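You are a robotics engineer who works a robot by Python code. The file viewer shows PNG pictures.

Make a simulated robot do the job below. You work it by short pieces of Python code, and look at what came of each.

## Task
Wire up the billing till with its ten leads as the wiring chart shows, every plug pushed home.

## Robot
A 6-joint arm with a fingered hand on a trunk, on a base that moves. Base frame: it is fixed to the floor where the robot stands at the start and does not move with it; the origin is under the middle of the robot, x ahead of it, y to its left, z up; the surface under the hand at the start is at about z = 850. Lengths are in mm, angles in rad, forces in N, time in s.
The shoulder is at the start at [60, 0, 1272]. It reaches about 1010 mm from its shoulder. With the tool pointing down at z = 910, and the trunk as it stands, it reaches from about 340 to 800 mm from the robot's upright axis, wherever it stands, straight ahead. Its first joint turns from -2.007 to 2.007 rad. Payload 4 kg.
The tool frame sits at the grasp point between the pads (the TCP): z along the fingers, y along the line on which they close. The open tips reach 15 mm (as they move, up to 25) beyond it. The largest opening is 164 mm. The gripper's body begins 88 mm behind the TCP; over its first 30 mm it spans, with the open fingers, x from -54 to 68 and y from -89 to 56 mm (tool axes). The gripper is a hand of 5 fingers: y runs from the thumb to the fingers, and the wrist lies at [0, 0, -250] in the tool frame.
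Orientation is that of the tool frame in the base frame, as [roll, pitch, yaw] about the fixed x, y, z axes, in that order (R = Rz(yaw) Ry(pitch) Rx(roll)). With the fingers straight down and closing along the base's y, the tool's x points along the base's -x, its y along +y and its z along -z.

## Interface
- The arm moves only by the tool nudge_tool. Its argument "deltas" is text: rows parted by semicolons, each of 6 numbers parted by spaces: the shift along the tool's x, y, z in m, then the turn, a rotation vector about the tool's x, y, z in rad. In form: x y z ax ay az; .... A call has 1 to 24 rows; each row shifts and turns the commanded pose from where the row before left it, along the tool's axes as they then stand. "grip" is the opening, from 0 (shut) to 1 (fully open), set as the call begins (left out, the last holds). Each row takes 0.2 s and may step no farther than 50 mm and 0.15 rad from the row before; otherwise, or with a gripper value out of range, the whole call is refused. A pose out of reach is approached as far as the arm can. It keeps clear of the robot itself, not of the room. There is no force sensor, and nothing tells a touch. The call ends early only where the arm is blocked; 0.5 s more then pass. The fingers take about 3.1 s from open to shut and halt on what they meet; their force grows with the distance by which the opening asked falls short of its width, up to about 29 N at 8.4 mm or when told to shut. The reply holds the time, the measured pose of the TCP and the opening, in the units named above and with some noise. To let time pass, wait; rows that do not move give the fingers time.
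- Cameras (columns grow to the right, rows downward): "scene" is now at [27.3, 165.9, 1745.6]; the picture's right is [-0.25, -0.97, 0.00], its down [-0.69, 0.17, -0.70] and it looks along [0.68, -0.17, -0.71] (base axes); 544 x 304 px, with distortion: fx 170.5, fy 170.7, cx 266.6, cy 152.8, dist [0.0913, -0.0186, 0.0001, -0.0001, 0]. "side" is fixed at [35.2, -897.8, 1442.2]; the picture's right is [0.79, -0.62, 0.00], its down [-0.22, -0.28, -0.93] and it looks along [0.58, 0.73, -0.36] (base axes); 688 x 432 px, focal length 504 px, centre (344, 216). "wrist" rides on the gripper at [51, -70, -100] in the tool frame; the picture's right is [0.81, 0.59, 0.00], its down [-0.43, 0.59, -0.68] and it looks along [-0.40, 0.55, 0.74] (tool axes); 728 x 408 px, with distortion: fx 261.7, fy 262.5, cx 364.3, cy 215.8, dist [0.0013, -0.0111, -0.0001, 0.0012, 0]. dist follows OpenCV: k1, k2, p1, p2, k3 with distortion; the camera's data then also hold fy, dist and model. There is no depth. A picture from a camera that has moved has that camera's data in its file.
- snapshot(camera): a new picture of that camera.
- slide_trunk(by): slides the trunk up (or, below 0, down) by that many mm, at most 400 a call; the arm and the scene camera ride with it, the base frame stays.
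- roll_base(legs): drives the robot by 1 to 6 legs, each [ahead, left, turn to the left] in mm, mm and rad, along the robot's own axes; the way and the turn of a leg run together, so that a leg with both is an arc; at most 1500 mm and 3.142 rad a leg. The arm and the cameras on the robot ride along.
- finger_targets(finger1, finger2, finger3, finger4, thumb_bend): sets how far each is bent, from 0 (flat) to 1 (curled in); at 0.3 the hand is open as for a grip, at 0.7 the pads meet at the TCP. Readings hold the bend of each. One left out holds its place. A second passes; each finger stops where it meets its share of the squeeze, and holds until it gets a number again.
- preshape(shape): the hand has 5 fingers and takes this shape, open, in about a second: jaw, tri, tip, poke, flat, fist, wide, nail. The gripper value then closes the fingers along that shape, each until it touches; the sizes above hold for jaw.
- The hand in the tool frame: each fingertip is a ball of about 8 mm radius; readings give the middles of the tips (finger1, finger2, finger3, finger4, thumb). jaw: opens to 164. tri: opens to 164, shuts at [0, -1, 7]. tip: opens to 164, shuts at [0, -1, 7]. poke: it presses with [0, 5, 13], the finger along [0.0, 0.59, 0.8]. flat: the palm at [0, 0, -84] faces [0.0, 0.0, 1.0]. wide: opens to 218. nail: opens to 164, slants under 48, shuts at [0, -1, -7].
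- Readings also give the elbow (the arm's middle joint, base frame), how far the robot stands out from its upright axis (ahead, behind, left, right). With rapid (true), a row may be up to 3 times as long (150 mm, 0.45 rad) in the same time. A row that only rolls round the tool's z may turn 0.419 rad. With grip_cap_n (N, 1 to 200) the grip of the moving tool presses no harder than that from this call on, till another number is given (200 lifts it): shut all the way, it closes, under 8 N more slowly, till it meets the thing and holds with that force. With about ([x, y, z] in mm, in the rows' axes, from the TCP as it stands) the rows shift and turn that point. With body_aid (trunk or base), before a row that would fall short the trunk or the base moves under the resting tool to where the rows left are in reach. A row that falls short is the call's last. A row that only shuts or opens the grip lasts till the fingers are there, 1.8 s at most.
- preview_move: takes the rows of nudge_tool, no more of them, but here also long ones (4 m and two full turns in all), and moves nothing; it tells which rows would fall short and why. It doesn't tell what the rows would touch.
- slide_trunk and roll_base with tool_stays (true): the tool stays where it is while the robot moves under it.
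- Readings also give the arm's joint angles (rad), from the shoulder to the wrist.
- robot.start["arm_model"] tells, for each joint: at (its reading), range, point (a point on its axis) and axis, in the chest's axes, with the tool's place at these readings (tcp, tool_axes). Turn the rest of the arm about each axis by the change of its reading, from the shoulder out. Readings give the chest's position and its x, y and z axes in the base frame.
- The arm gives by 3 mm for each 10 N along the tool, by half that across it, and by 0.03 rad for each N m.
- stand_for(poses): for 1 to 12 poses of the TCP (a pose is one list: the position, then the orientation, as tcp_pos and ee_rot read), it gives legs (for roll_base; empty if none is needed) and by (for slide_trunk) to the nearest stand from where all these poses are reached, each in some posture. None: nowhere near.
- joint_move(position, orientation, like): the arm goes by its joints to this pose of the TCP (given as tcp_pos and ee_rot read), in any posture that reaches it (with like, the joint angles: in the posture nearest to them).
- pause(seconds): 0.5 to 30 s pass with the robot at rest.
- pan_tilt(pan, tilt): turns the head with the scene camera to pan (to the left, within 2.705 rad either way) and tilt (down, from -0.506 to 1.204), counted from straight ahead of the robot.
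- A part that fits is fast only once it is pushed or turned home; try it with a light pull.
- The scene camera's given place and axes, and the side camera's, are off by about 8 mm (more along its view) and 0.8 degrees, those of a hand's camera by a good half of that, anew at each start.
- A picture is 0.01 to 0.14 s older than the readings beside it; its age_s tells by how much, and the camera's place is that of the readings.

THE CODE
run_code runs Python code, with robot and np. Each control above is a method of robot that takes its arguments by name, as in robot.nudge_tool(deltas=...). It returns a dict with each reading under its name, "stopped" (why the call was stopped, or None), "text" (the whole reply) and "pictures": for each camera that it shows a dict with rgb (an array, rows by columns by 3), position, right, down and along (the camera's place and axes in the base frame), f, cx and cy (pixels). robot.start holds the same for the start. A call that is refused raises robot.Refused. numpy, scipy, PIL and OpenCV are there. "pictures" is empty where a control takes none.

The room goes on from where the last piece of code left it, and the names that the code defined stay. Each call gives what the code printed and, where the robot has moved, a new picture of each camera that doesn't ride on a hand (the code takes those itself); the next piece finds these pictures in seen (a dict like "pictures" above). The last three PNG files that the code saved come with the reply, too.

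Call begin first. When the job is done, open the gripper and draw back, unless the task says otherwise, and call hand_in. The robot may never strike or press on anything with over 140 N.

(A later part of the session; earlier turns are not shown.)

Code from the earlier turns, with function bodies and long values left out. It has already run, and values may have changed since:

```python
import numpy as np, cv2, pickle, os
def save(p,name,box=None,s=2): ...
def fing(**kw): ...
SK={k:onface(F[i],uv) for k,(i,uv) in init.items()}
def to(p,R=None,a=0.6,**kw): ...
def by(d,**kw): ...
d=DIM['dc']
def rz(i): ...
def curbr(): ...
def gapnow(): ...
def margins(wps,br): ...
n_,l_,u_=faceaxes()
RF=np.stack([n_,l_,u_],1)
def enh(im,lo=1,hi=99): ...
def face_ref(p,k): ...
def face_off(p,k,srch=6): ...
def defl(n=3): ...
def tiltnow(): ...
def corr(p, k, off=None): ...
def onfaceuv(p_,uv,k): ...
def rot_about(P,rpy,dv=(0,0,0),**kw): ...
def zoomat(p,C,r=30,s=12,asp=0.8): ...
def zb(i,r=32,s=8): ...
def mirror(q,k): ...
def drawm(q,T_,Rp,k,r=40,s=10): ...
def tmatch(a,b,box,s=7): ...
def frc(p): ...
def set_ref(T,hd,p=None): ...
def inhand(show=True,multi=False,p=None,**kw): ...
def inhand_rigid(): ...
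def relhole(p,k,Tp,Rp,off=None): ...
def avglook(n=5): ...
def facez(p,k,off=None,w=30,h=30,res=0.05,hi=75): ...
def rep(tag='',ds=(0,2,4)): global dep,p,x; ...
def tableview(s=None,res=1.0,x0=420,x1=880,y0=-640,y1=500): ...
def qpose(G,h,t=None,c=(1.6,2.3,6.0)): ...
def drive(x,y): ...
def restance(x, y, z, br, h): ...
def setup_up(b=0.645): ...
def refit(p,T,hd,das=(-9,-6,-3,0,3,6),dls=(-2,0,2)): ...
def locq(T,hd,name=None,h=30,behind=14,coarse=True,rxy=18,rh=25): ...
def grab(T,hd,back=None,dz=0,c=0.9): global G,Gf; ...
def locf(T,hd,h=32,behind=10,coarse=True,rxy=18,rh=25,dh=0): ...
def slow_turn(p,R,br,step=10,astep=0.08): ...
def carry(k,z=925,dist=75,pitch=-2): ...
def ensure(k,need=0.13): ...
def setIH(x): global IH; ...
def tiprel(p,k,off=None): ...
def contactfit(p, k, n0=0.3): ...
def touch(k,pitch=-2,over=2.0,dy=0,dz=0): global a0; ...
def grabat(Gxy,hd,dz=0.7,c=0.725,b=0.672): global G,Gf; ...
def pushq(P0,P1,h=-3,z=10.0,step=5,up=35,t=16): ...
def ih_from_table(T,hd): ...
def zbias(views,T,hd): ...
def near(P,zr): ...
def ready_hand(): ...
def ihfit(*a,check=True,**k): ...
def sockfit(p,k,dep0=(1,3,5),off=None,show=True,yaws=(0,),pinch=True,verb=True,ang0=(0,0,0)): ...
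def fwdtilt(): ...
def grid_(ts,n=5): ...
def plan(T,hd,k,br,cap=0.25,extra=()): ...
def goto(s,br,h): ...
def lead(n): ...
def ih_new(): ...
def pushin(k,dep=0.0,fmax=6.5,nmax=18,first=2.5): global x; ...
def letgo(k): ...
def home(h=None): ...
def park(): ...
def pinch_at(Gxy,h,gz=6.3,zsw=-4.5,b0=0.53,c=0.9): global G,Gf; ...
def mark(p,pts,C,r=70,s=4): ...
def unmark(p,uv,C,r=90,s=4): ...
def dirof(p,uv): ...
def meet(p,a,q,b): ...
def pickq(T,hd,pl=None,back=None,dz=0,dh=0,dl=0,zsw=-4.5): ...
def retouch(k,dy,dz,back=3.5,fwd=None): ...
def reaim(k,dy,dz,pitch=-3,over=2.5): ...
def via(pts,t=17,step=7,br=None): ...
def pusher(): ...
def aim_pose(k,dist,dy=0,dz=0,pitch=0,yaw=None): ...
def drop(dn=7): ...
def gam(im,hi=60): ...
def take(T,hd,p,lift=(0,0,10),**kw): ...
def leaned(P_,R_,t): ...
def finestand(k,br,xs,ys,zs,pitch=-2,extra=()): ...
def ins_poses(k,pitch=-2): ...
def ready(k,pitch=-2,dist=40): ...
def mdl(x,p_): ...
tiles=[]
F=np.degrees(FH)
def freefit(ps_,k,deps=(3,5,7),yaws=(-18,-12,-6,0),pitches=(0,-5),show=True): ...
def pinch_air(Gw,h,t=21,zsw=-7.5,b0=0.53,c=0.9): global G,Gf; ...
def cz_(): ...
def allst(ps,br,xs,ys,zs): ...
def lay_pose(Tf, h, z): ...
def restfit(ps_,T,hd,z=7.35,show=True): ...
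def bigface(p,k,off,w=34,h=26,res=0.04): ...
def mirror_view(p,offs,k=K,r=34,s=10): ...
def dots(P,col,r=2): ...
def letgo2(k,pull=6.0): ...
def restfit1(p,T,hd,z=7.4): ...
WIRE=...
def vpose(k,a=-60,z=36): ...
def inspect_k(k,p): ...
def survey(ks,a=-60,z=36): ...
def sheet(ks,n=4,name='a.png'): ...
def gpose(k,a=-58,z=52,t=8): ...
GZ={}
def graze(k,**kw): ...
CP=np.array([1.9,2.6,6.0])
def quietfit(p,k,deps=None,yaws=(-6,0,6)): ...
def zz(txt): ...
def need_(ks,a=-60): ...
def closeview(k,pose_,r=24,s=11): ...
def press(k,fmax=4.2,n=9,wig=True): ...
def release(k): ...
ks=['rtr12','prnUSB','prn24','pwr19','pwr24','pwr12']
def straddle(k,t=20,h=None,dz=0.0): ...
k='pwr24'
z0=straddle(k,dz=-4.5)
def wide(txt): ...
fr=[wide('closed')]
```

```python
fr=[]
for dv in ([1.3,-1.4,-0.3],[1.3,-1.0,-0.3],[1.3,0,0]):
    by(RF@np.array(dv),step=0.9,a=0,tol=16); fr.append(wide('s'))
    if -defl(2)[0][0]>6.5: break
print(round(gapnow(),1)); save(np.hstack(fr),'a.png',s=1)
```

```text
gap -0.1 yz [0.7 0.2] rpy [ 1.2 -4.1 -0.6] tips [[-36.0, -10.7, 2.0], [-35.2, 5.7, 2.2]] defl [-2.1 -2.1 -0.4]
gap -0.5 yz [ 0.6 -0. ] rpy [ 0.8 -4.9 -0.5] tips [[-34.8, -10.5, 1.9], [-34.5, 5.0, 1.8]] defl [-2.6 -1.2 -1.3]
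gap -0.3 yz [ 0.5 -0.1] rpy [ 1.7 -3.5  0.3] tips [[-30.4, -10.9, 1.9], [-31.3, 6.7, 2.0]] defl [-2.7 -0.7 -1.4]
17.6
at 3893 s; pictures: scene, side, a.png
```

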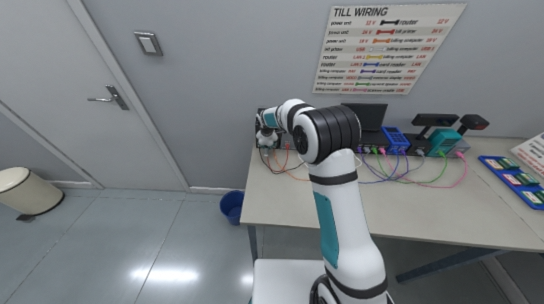

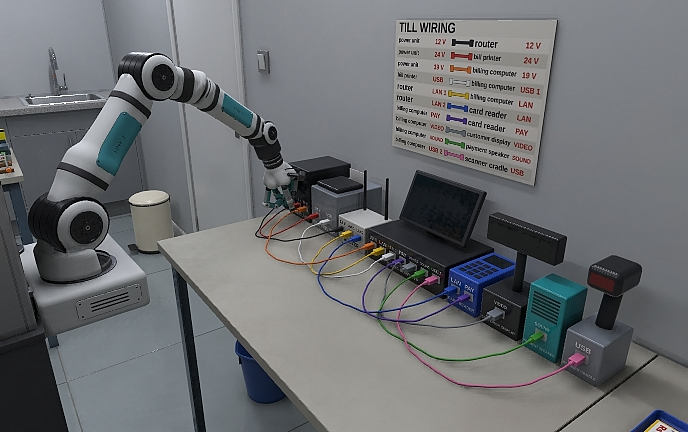

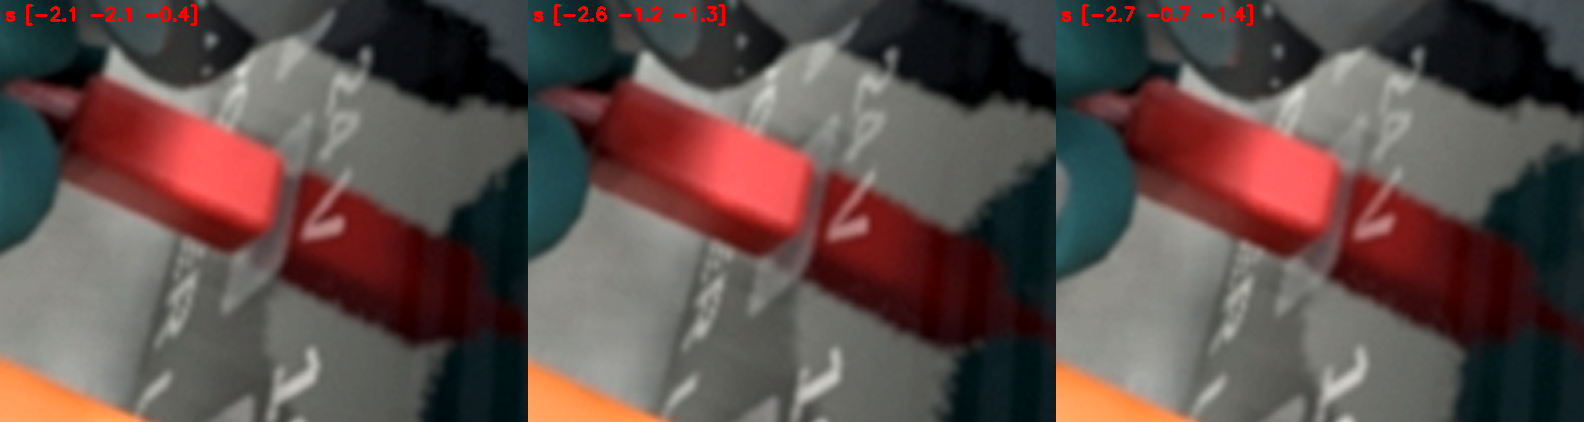

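```python
by(1.5*n_,step=0.9,a=0,tol=16); z=wide('last'); before=GZ[k].copy(); release(k); closeview(k,gpose(k,a=-56,z=46,t=12)); rows=[np.hstack([before,cv2.resize(z,(660,528)),GZ[k]])]
to(*vpose(k,-80,55),step=10,a=0.7)
k='prnUSB'; before=GZ[k].copy(); to(*vpose(k,-80,55),step=15,a=0.7); z0=straddle(k); fr=press(k); z=wide('last'); release(k); closeview(k,gpose(k,a=-56,z=46,t=12)); rows.append(np.hstack([before,cv2.resize(z,(660,528)),GZ[k]]))
save(np.vstack(rows),'a.png',s=0.9)
```

```text
gap -0.2 yz [ 0.2 -0.1] rpy [ 2.3 -0.5 -0.8] tips [[-30.0, -10.2, -0.3], [-31.7, 7.5, -1.0]] defl [-5.9 -0.1 -2.5]
pwr24 [-44. -76. 147.] 0.66 gap -0.9 yz [ 0.6 -0.1] rpy [ 1.  -8.5 -4.1] tips [[-47.7, -20.3, 43.7], [-48.4, 11.0, 43.9]] defl [0.8 0.  0.3]
margins [0.48, 0.45, 0.43]
gap 1.1 yz [-0.2  0.5] rpy [2.8 3.2 1. ] tips [[-42.5, -13.8, 14.6], [-40.6, 17.4, 13.8]] defl [-0.4  0.5  0.6]
gap 1.1 yz [-0.5  0.9] rpy [2.6 1.9 1.1] tips [[-37.0, -14.5, -3.1], [-35.3, 16.8, -3.8]] defl [ 0.3 -1.  -1.4]
tips centre [-37.4  -0.1  -1. ] span 31.3
span 16.3 5 [-6.3  0.3 -1.9] 17.6
gap 0.6 yz [-0.4  0.5] rpy [1.2 0.3 1.1] tips [[-32.8, -7.8, -1.5], [-32.3, 9.0, -1.8]] defl [-4.1 -0.1 -1.6]
gap 0.6 yz [-0.3  0.5] rpy [2.  0.2 1.3] tips [[-32.9, -7.8, -1.4], [-32.3, 9.1, -1.9]] defl [-4.1 -0.1 -1.6]
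prnUSB [-46. -74. 145.] 0.69 gap 0.7 yz [-0.3  0.6] rpy [1.1 0.1 0.8] tips [[-54.7, -14.6, 32.0], [-54.4, 17.1, 30.9]] defl [-0.1  0.4 -0.3]
at 3920 s; pictures: scene, side, a.png
```

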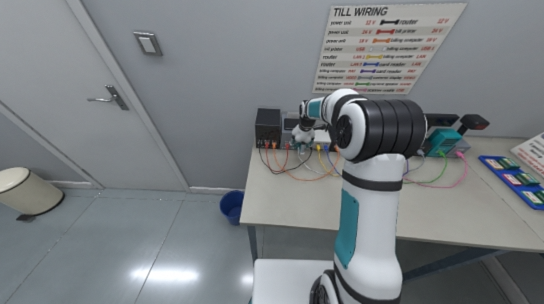

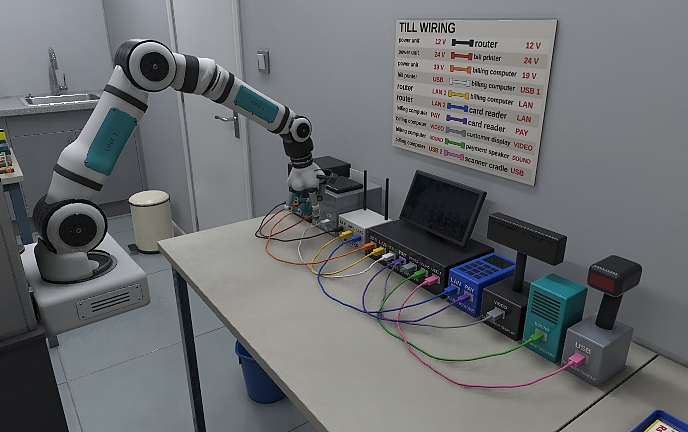

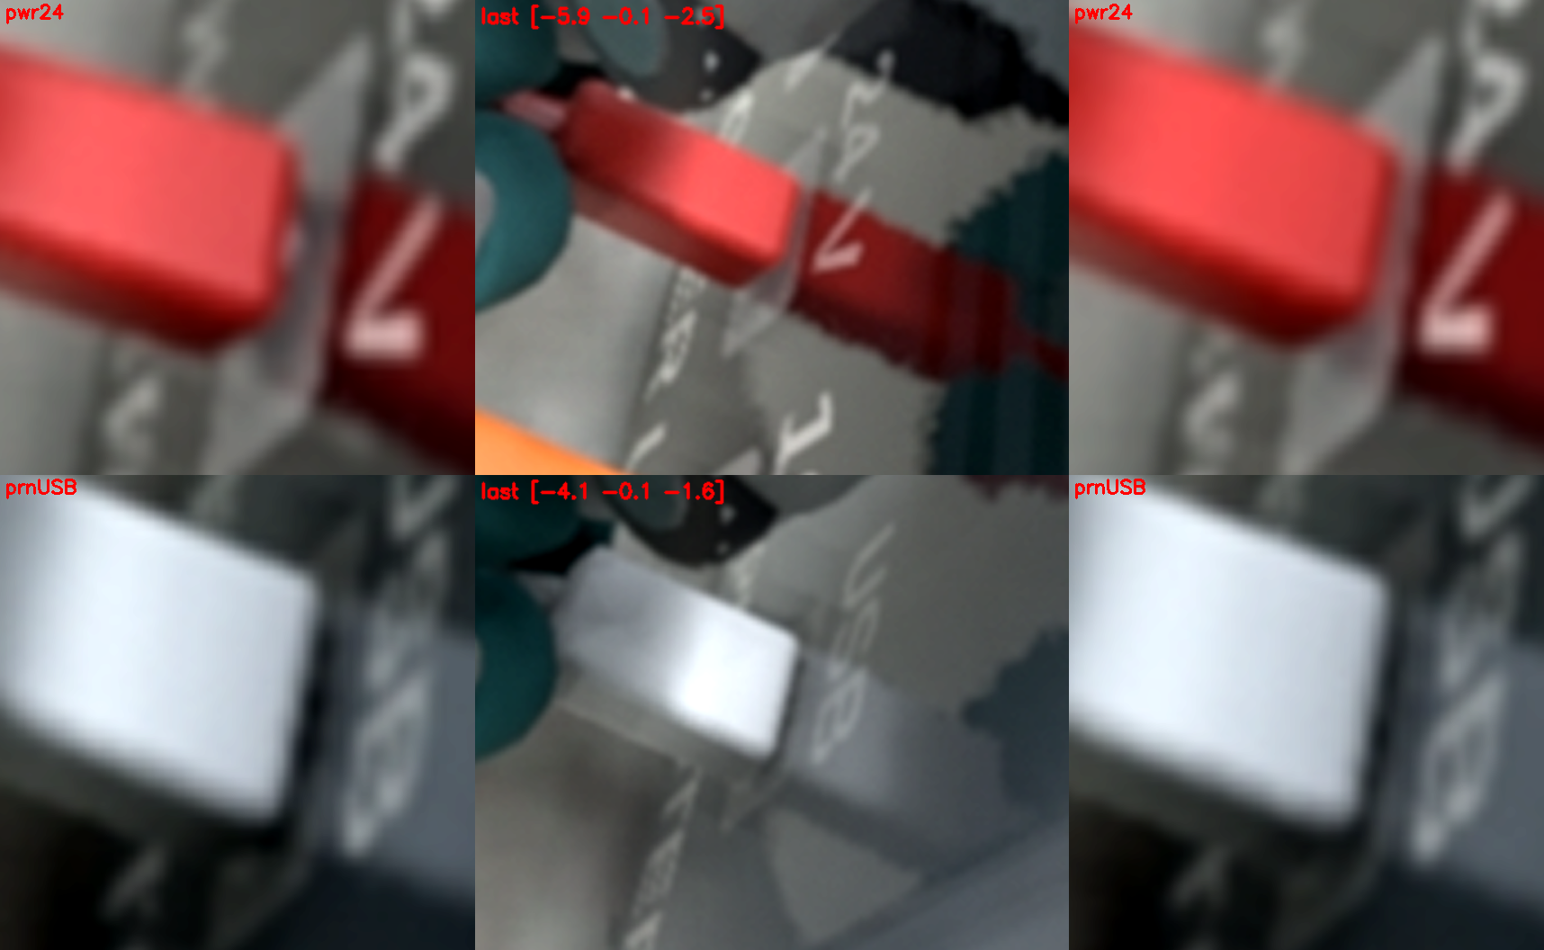

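```python
to(*vpose('prnUSB',-75,55),step=10,a=0.7)
k='rtr12'; before=GZ[k].copy(); z0=straddle(k); fr=press(k); z=wide('last'); release(k); closeview(k,gpose(k,a=-56,z=46,t=12)); rows=[np.hstack([before,cv2.resize(z,(660,528)),GZ[k]])]
save(rows[0],'a.png',s=0.9)
for k_ in ('rtrL1','prn24','pwr19','pwr12'):
    to(*vpose(k_,-72,55),step=12,a=0.7); closeview(k_,gpose(k_,a=-56,z=46,t=12))
save(np.hstack([cv2.resize(GZ[k_],(400,400)) for k_ in ('rtrL1','prn24','pwr19','pwr12')]),'b.png',s=1)
```

```text
margins [0.42, 0.42, 0.42]
gap 0.1 yz [ 0.1 -0.2] rpy [-3.8 -6.5 -5.2] tips [[-38.9, -22.1, 21.6], [-41.6, 9.4, 23.7]] defl [-0.9  0.4  0.5]
gap 0.2 yz [ 0.  -0.1] rpy [-3.8 -5.2 -5.1] tips [[-38.4, -21.4, 3.4], [-41.1, 10.2, 5.1]] defl [-1.3 -0.2  0.9]
tips centre [-40.5  -0.9   0. ] span 31.8
span 16.9 5 [-4.6  0.4  0.7] 16.8
gap 0.1 yz [ 0.6 -0.1] rpy [-2.3 -9.7 -6.4] tips [[-35.4, -12.9, 5.0], [-37.1, 2.3, 5.9]] defl [-4.3  1.1 -0.5]
gap 0.1 yz [ 0.6 -0.1] rpy [-2.3 -9.9 -6.7] tips [[-35.4, -13.1, 5.2], [-37.1, 2.1, 6.1]] defl [-4.3  1.1 -0.5]
rtr12 [-45. -76. 146.] 0.77 gap 0.1 yz [ 0.4 -0.3] rpy [ -2.2 -11.7  -6.6] tips [[-45.6, -25.8, 44.8], [-47.5, 4.0, 47.2]] defl [ 0.2 -0.   0.1]
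rtrL1 [-46. -74. 144.] 0.69 gap 0.4 yz [ 0.3 -0.4] rpy [ 0.  -4.1 -0.4] tips [[-52.2, -16.2, 36.2], [-50.9, 13.7, 36.9]] defl [ 0.2  0.3 -0.7]
prn24 [-45. -75. 144.] 0.81 gap -0.5 yz [ 0.5 -0.2] rpy [-3.6 -4.2 -1.7] tips [[-53.7, -19.6, 35.7], [-53.1, 10.2, 38.5]] defl [ 0.2  0.3 -0.3]
pwr19 [-47. -77. 149.] 0.68 gap 0.4 yz [-0.  -0.1] rpy [ 0.2 -0.6  0.1] tips [[-58.0, -17.5, 36.9], [-56.5, 12.4, 37.6]] defl [-0.5 -0.3  1. ]
pwr12 [-47. -75. 147.] 0.74 gap -0.4 yz [ 0.1 -0.1] rpy [-4.9 -5.2 -2.6] tips [[-53.5, -22.4, 38.6], [-53.3, 7.3, 42.1]] defl [-0.1  0.2  0.5]
at 3953 s; pictures: scene, side, a.png, b.png
```

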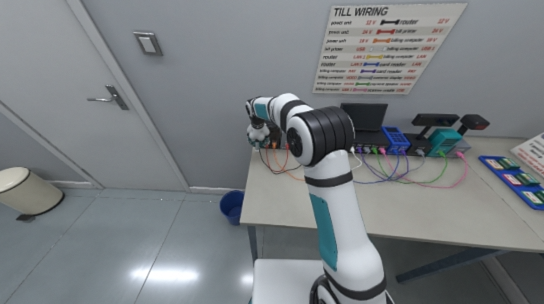

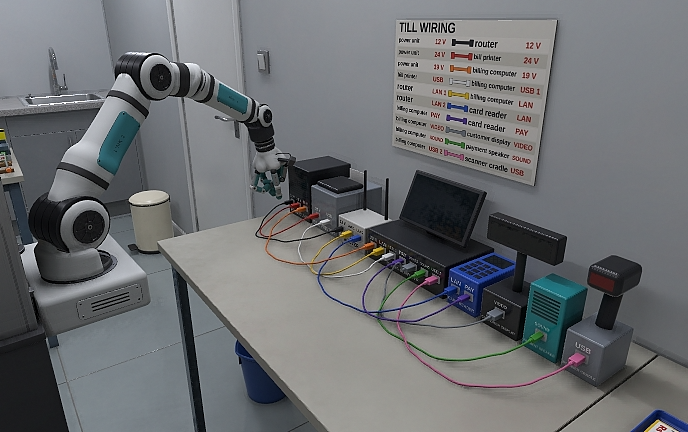

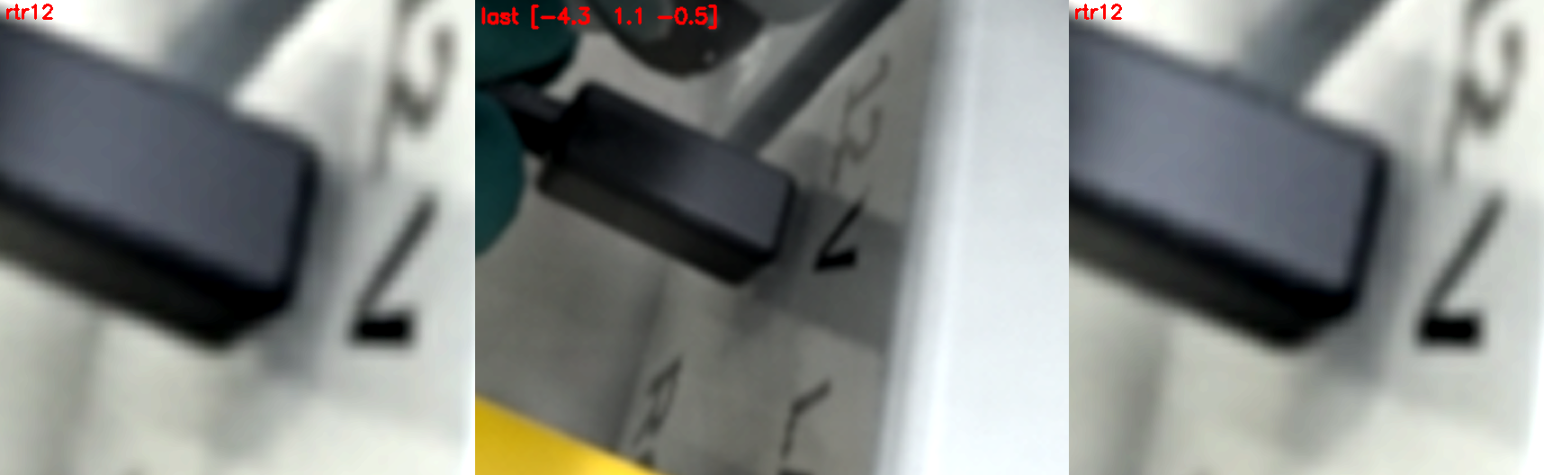

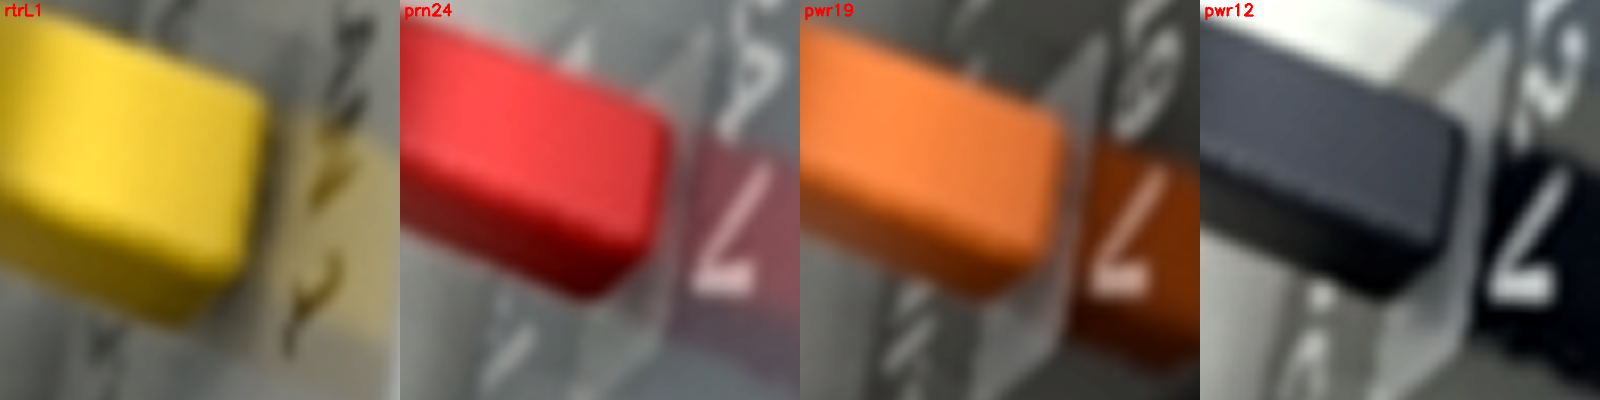

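```python
to(*vpose('pwr12',-110,80),step=10,a=0.7); to(*vpose('pwr19',-220,190),step=20,a=0.7)
home(-30)
r=robot.preshape(shape='jaw'); r=robot.nudge_tool(deltas='0 0 0 0 0 0',grip=1.0); print(r['text'][:600])
r=robot.roll_base(legs=[[-170,0,0]]); print(r['stopped'], r['text'][:600])
now=np.mean([robot.snapshot(camera='side')['pictures']['side']['rgb'].astype(float) for _ in range(4)],0).astype(np.uint8)
st=robot.start['pictures']['side']['rgb']
save(np.vstack([cv2.resize(st,None,fx=1.6,fy=1.6),cv2.resize(now,None,fx=1.6,fy=1.6)]),'a.png',s=1)
save(cv2.resize(now[10:410,230:660],None,fx=3.4,fy=3.4,interpolation=cv2.INTER_CUBIC),'b.png',s=1)
```

```text
time: 3960.0
tcp_pos: [639.5, 188.3, 1089.0]
ee_rot: [-2.969, 0.127, -2.702]
grip_width: 163.2
shape: jaw
bend: [0.3, 0.3, 0.3, 0.3, 0.3]
fingertips: [[84.8, -28.5, 7.0], [51.3, 72.1, 7.3], [-53.2, 71.5, 7.5], [-86.7, -28.2, 5.9], [-0.1, -89.6, 6.6]]
joint angles: [-0.047, -0.075, 0.0, 1.953, -0.129, 1.082, -1.894]
elbow: [197.1, 193.8, 1418.6]
joints allow a turn about the tool's z of: [4.887, -1.047]
trunk travel left (down, up): [-593.0, 397.0]
robot x, y, heading: [121.4, 189.3, 0.008]
stands out: [617.0, 352.0, 308.0, 318.0]
chest position: [124.7, 192.4, 1064.3]
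chest axes: [[1.0, 0.0079
None time: 3961.8
tcp_pos: [472.3, 187.1, 1089.7]
ee_rot: [-2.969, 0.127, -2.702]
grip_width: 163.3
shape: jaw
bend: [0.3, 0.3, 0.3, 0.3, 0.3]
fingertips: [[84.8, -28.5, 7.0], [51.3, 72.1, 7.3], [-52.6, 71.8, 6.1], [-86.7, -28.2, 5.9], [-0.1, -89.6, 6.6]]
joint angles: [-0.047, -0.075, 0.0, 1.953, -0.129, 1.082, -1.894]
elbow: [26.6, 188.7, 1419.2]
trunk travel left (down, up): [-593.0, 397.0]
robot x, y, heading: [-42.9, 187.0, 0.009]
stands out: [617.0, 323.0, 308.0, 319.0]
chest position: [-43.5, 190.8, 1064.9]
chest axes: [[1.0, 0.0078, -0.0005], [-0.0078, 1.0, -0.0009], [0.0005, 0.0009, 1.0]]
at 3962 s; pictures: scene, side, a.png, b.png
```

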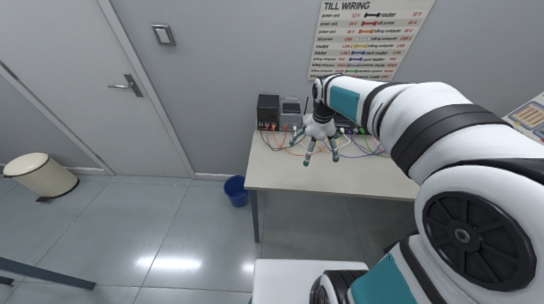

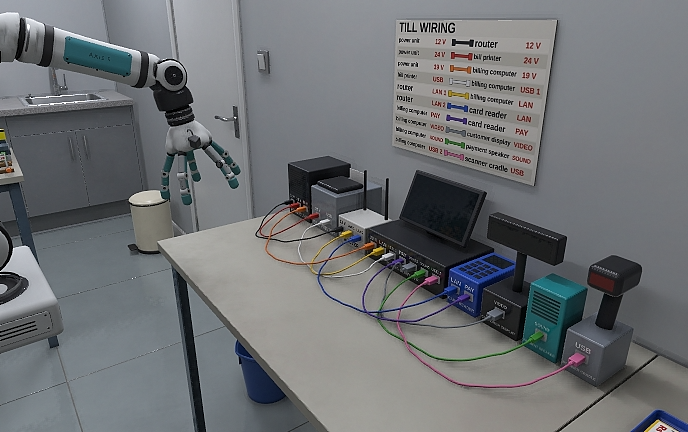

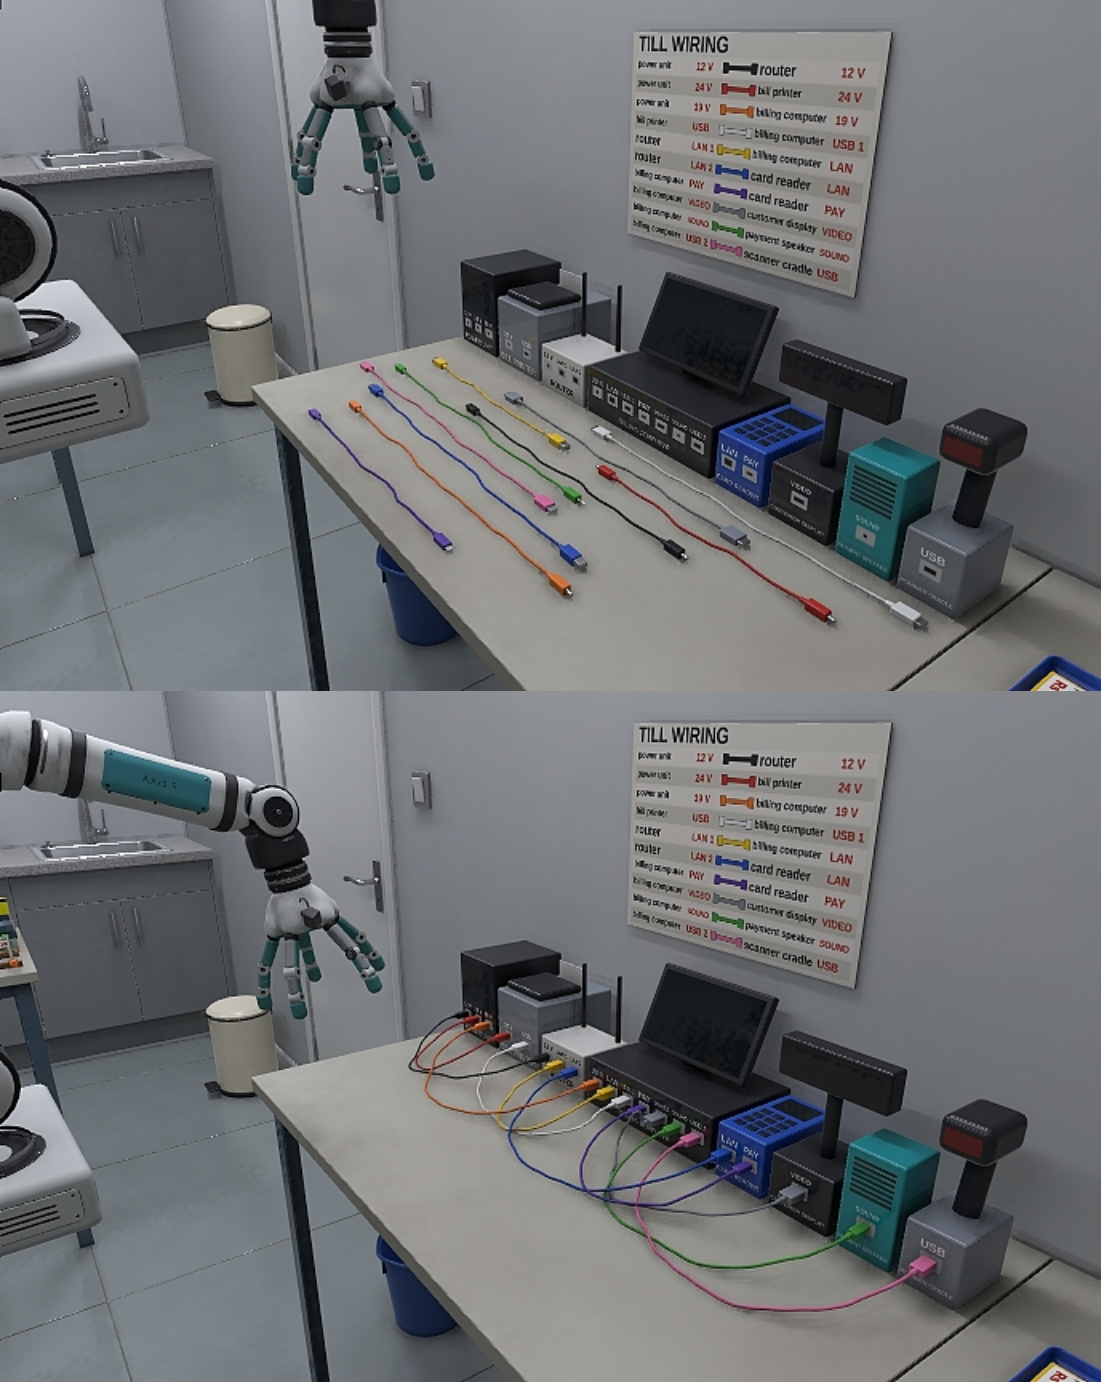

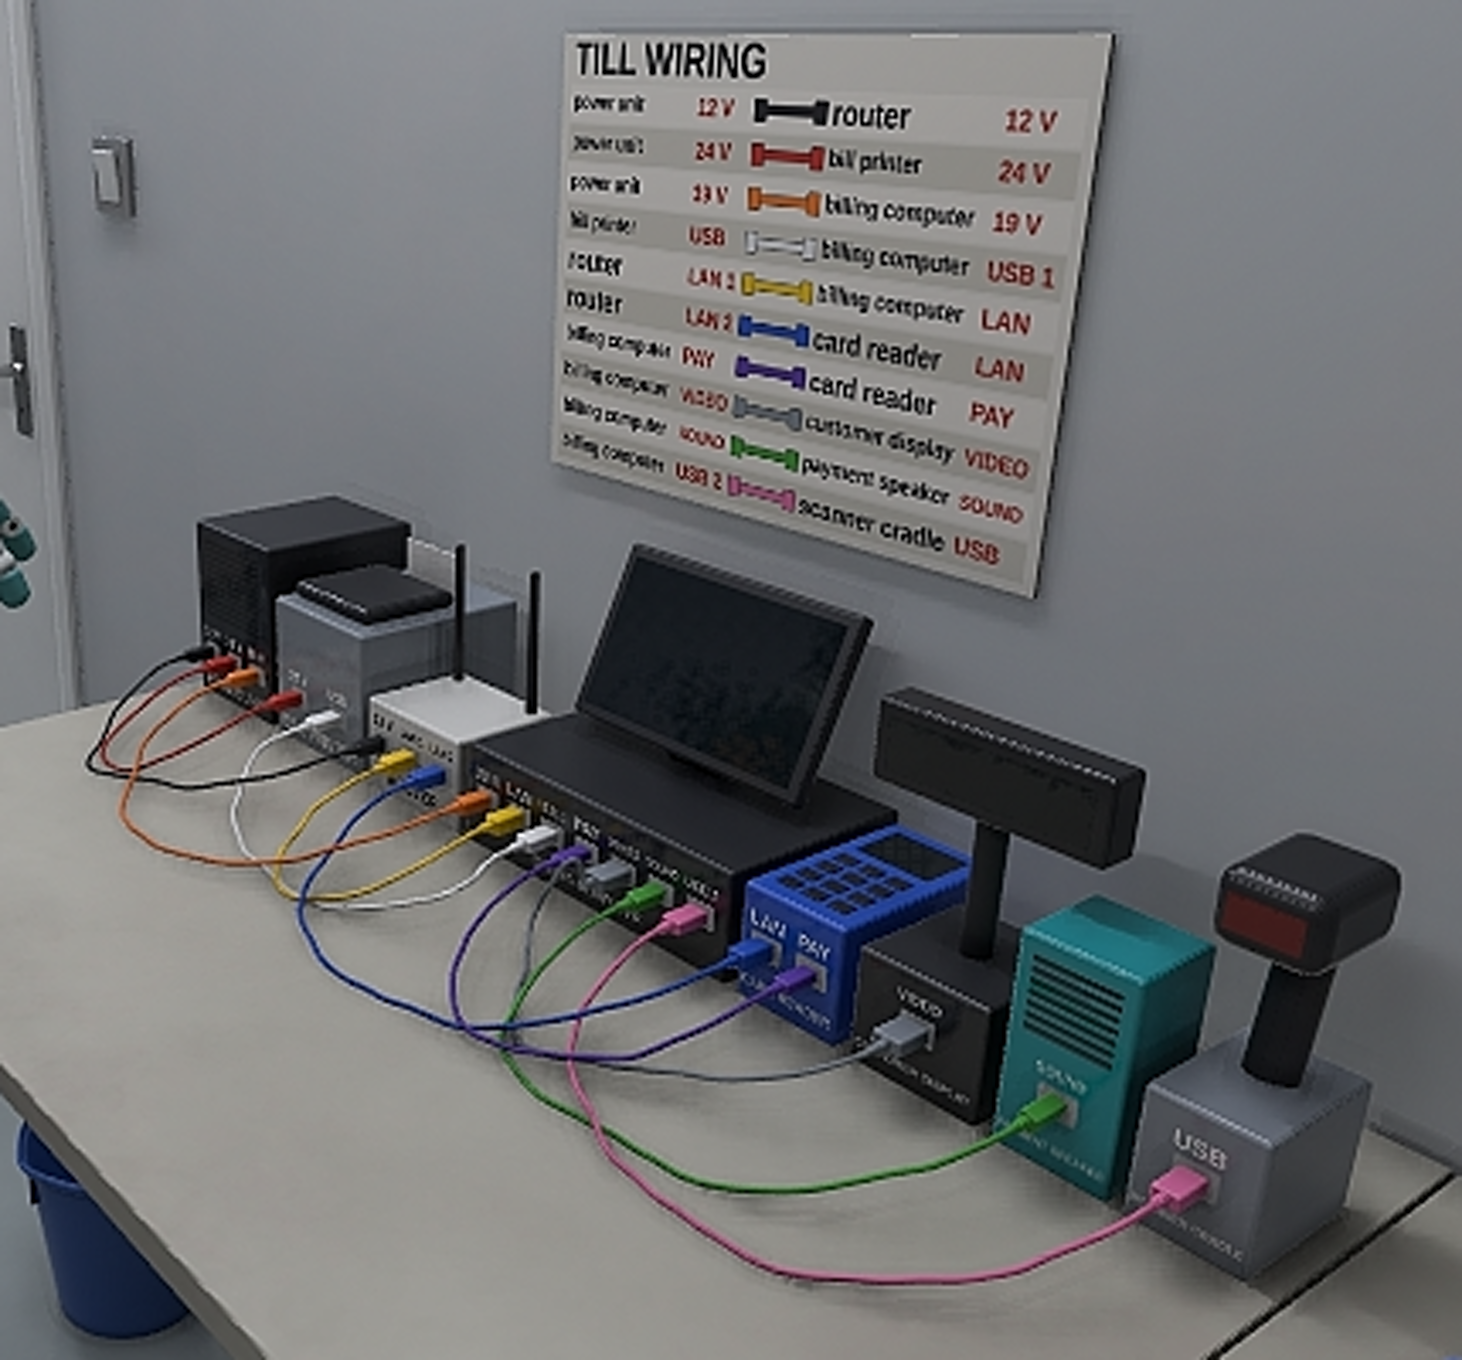

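Request:
hand_in()

```text
Handed in.
```

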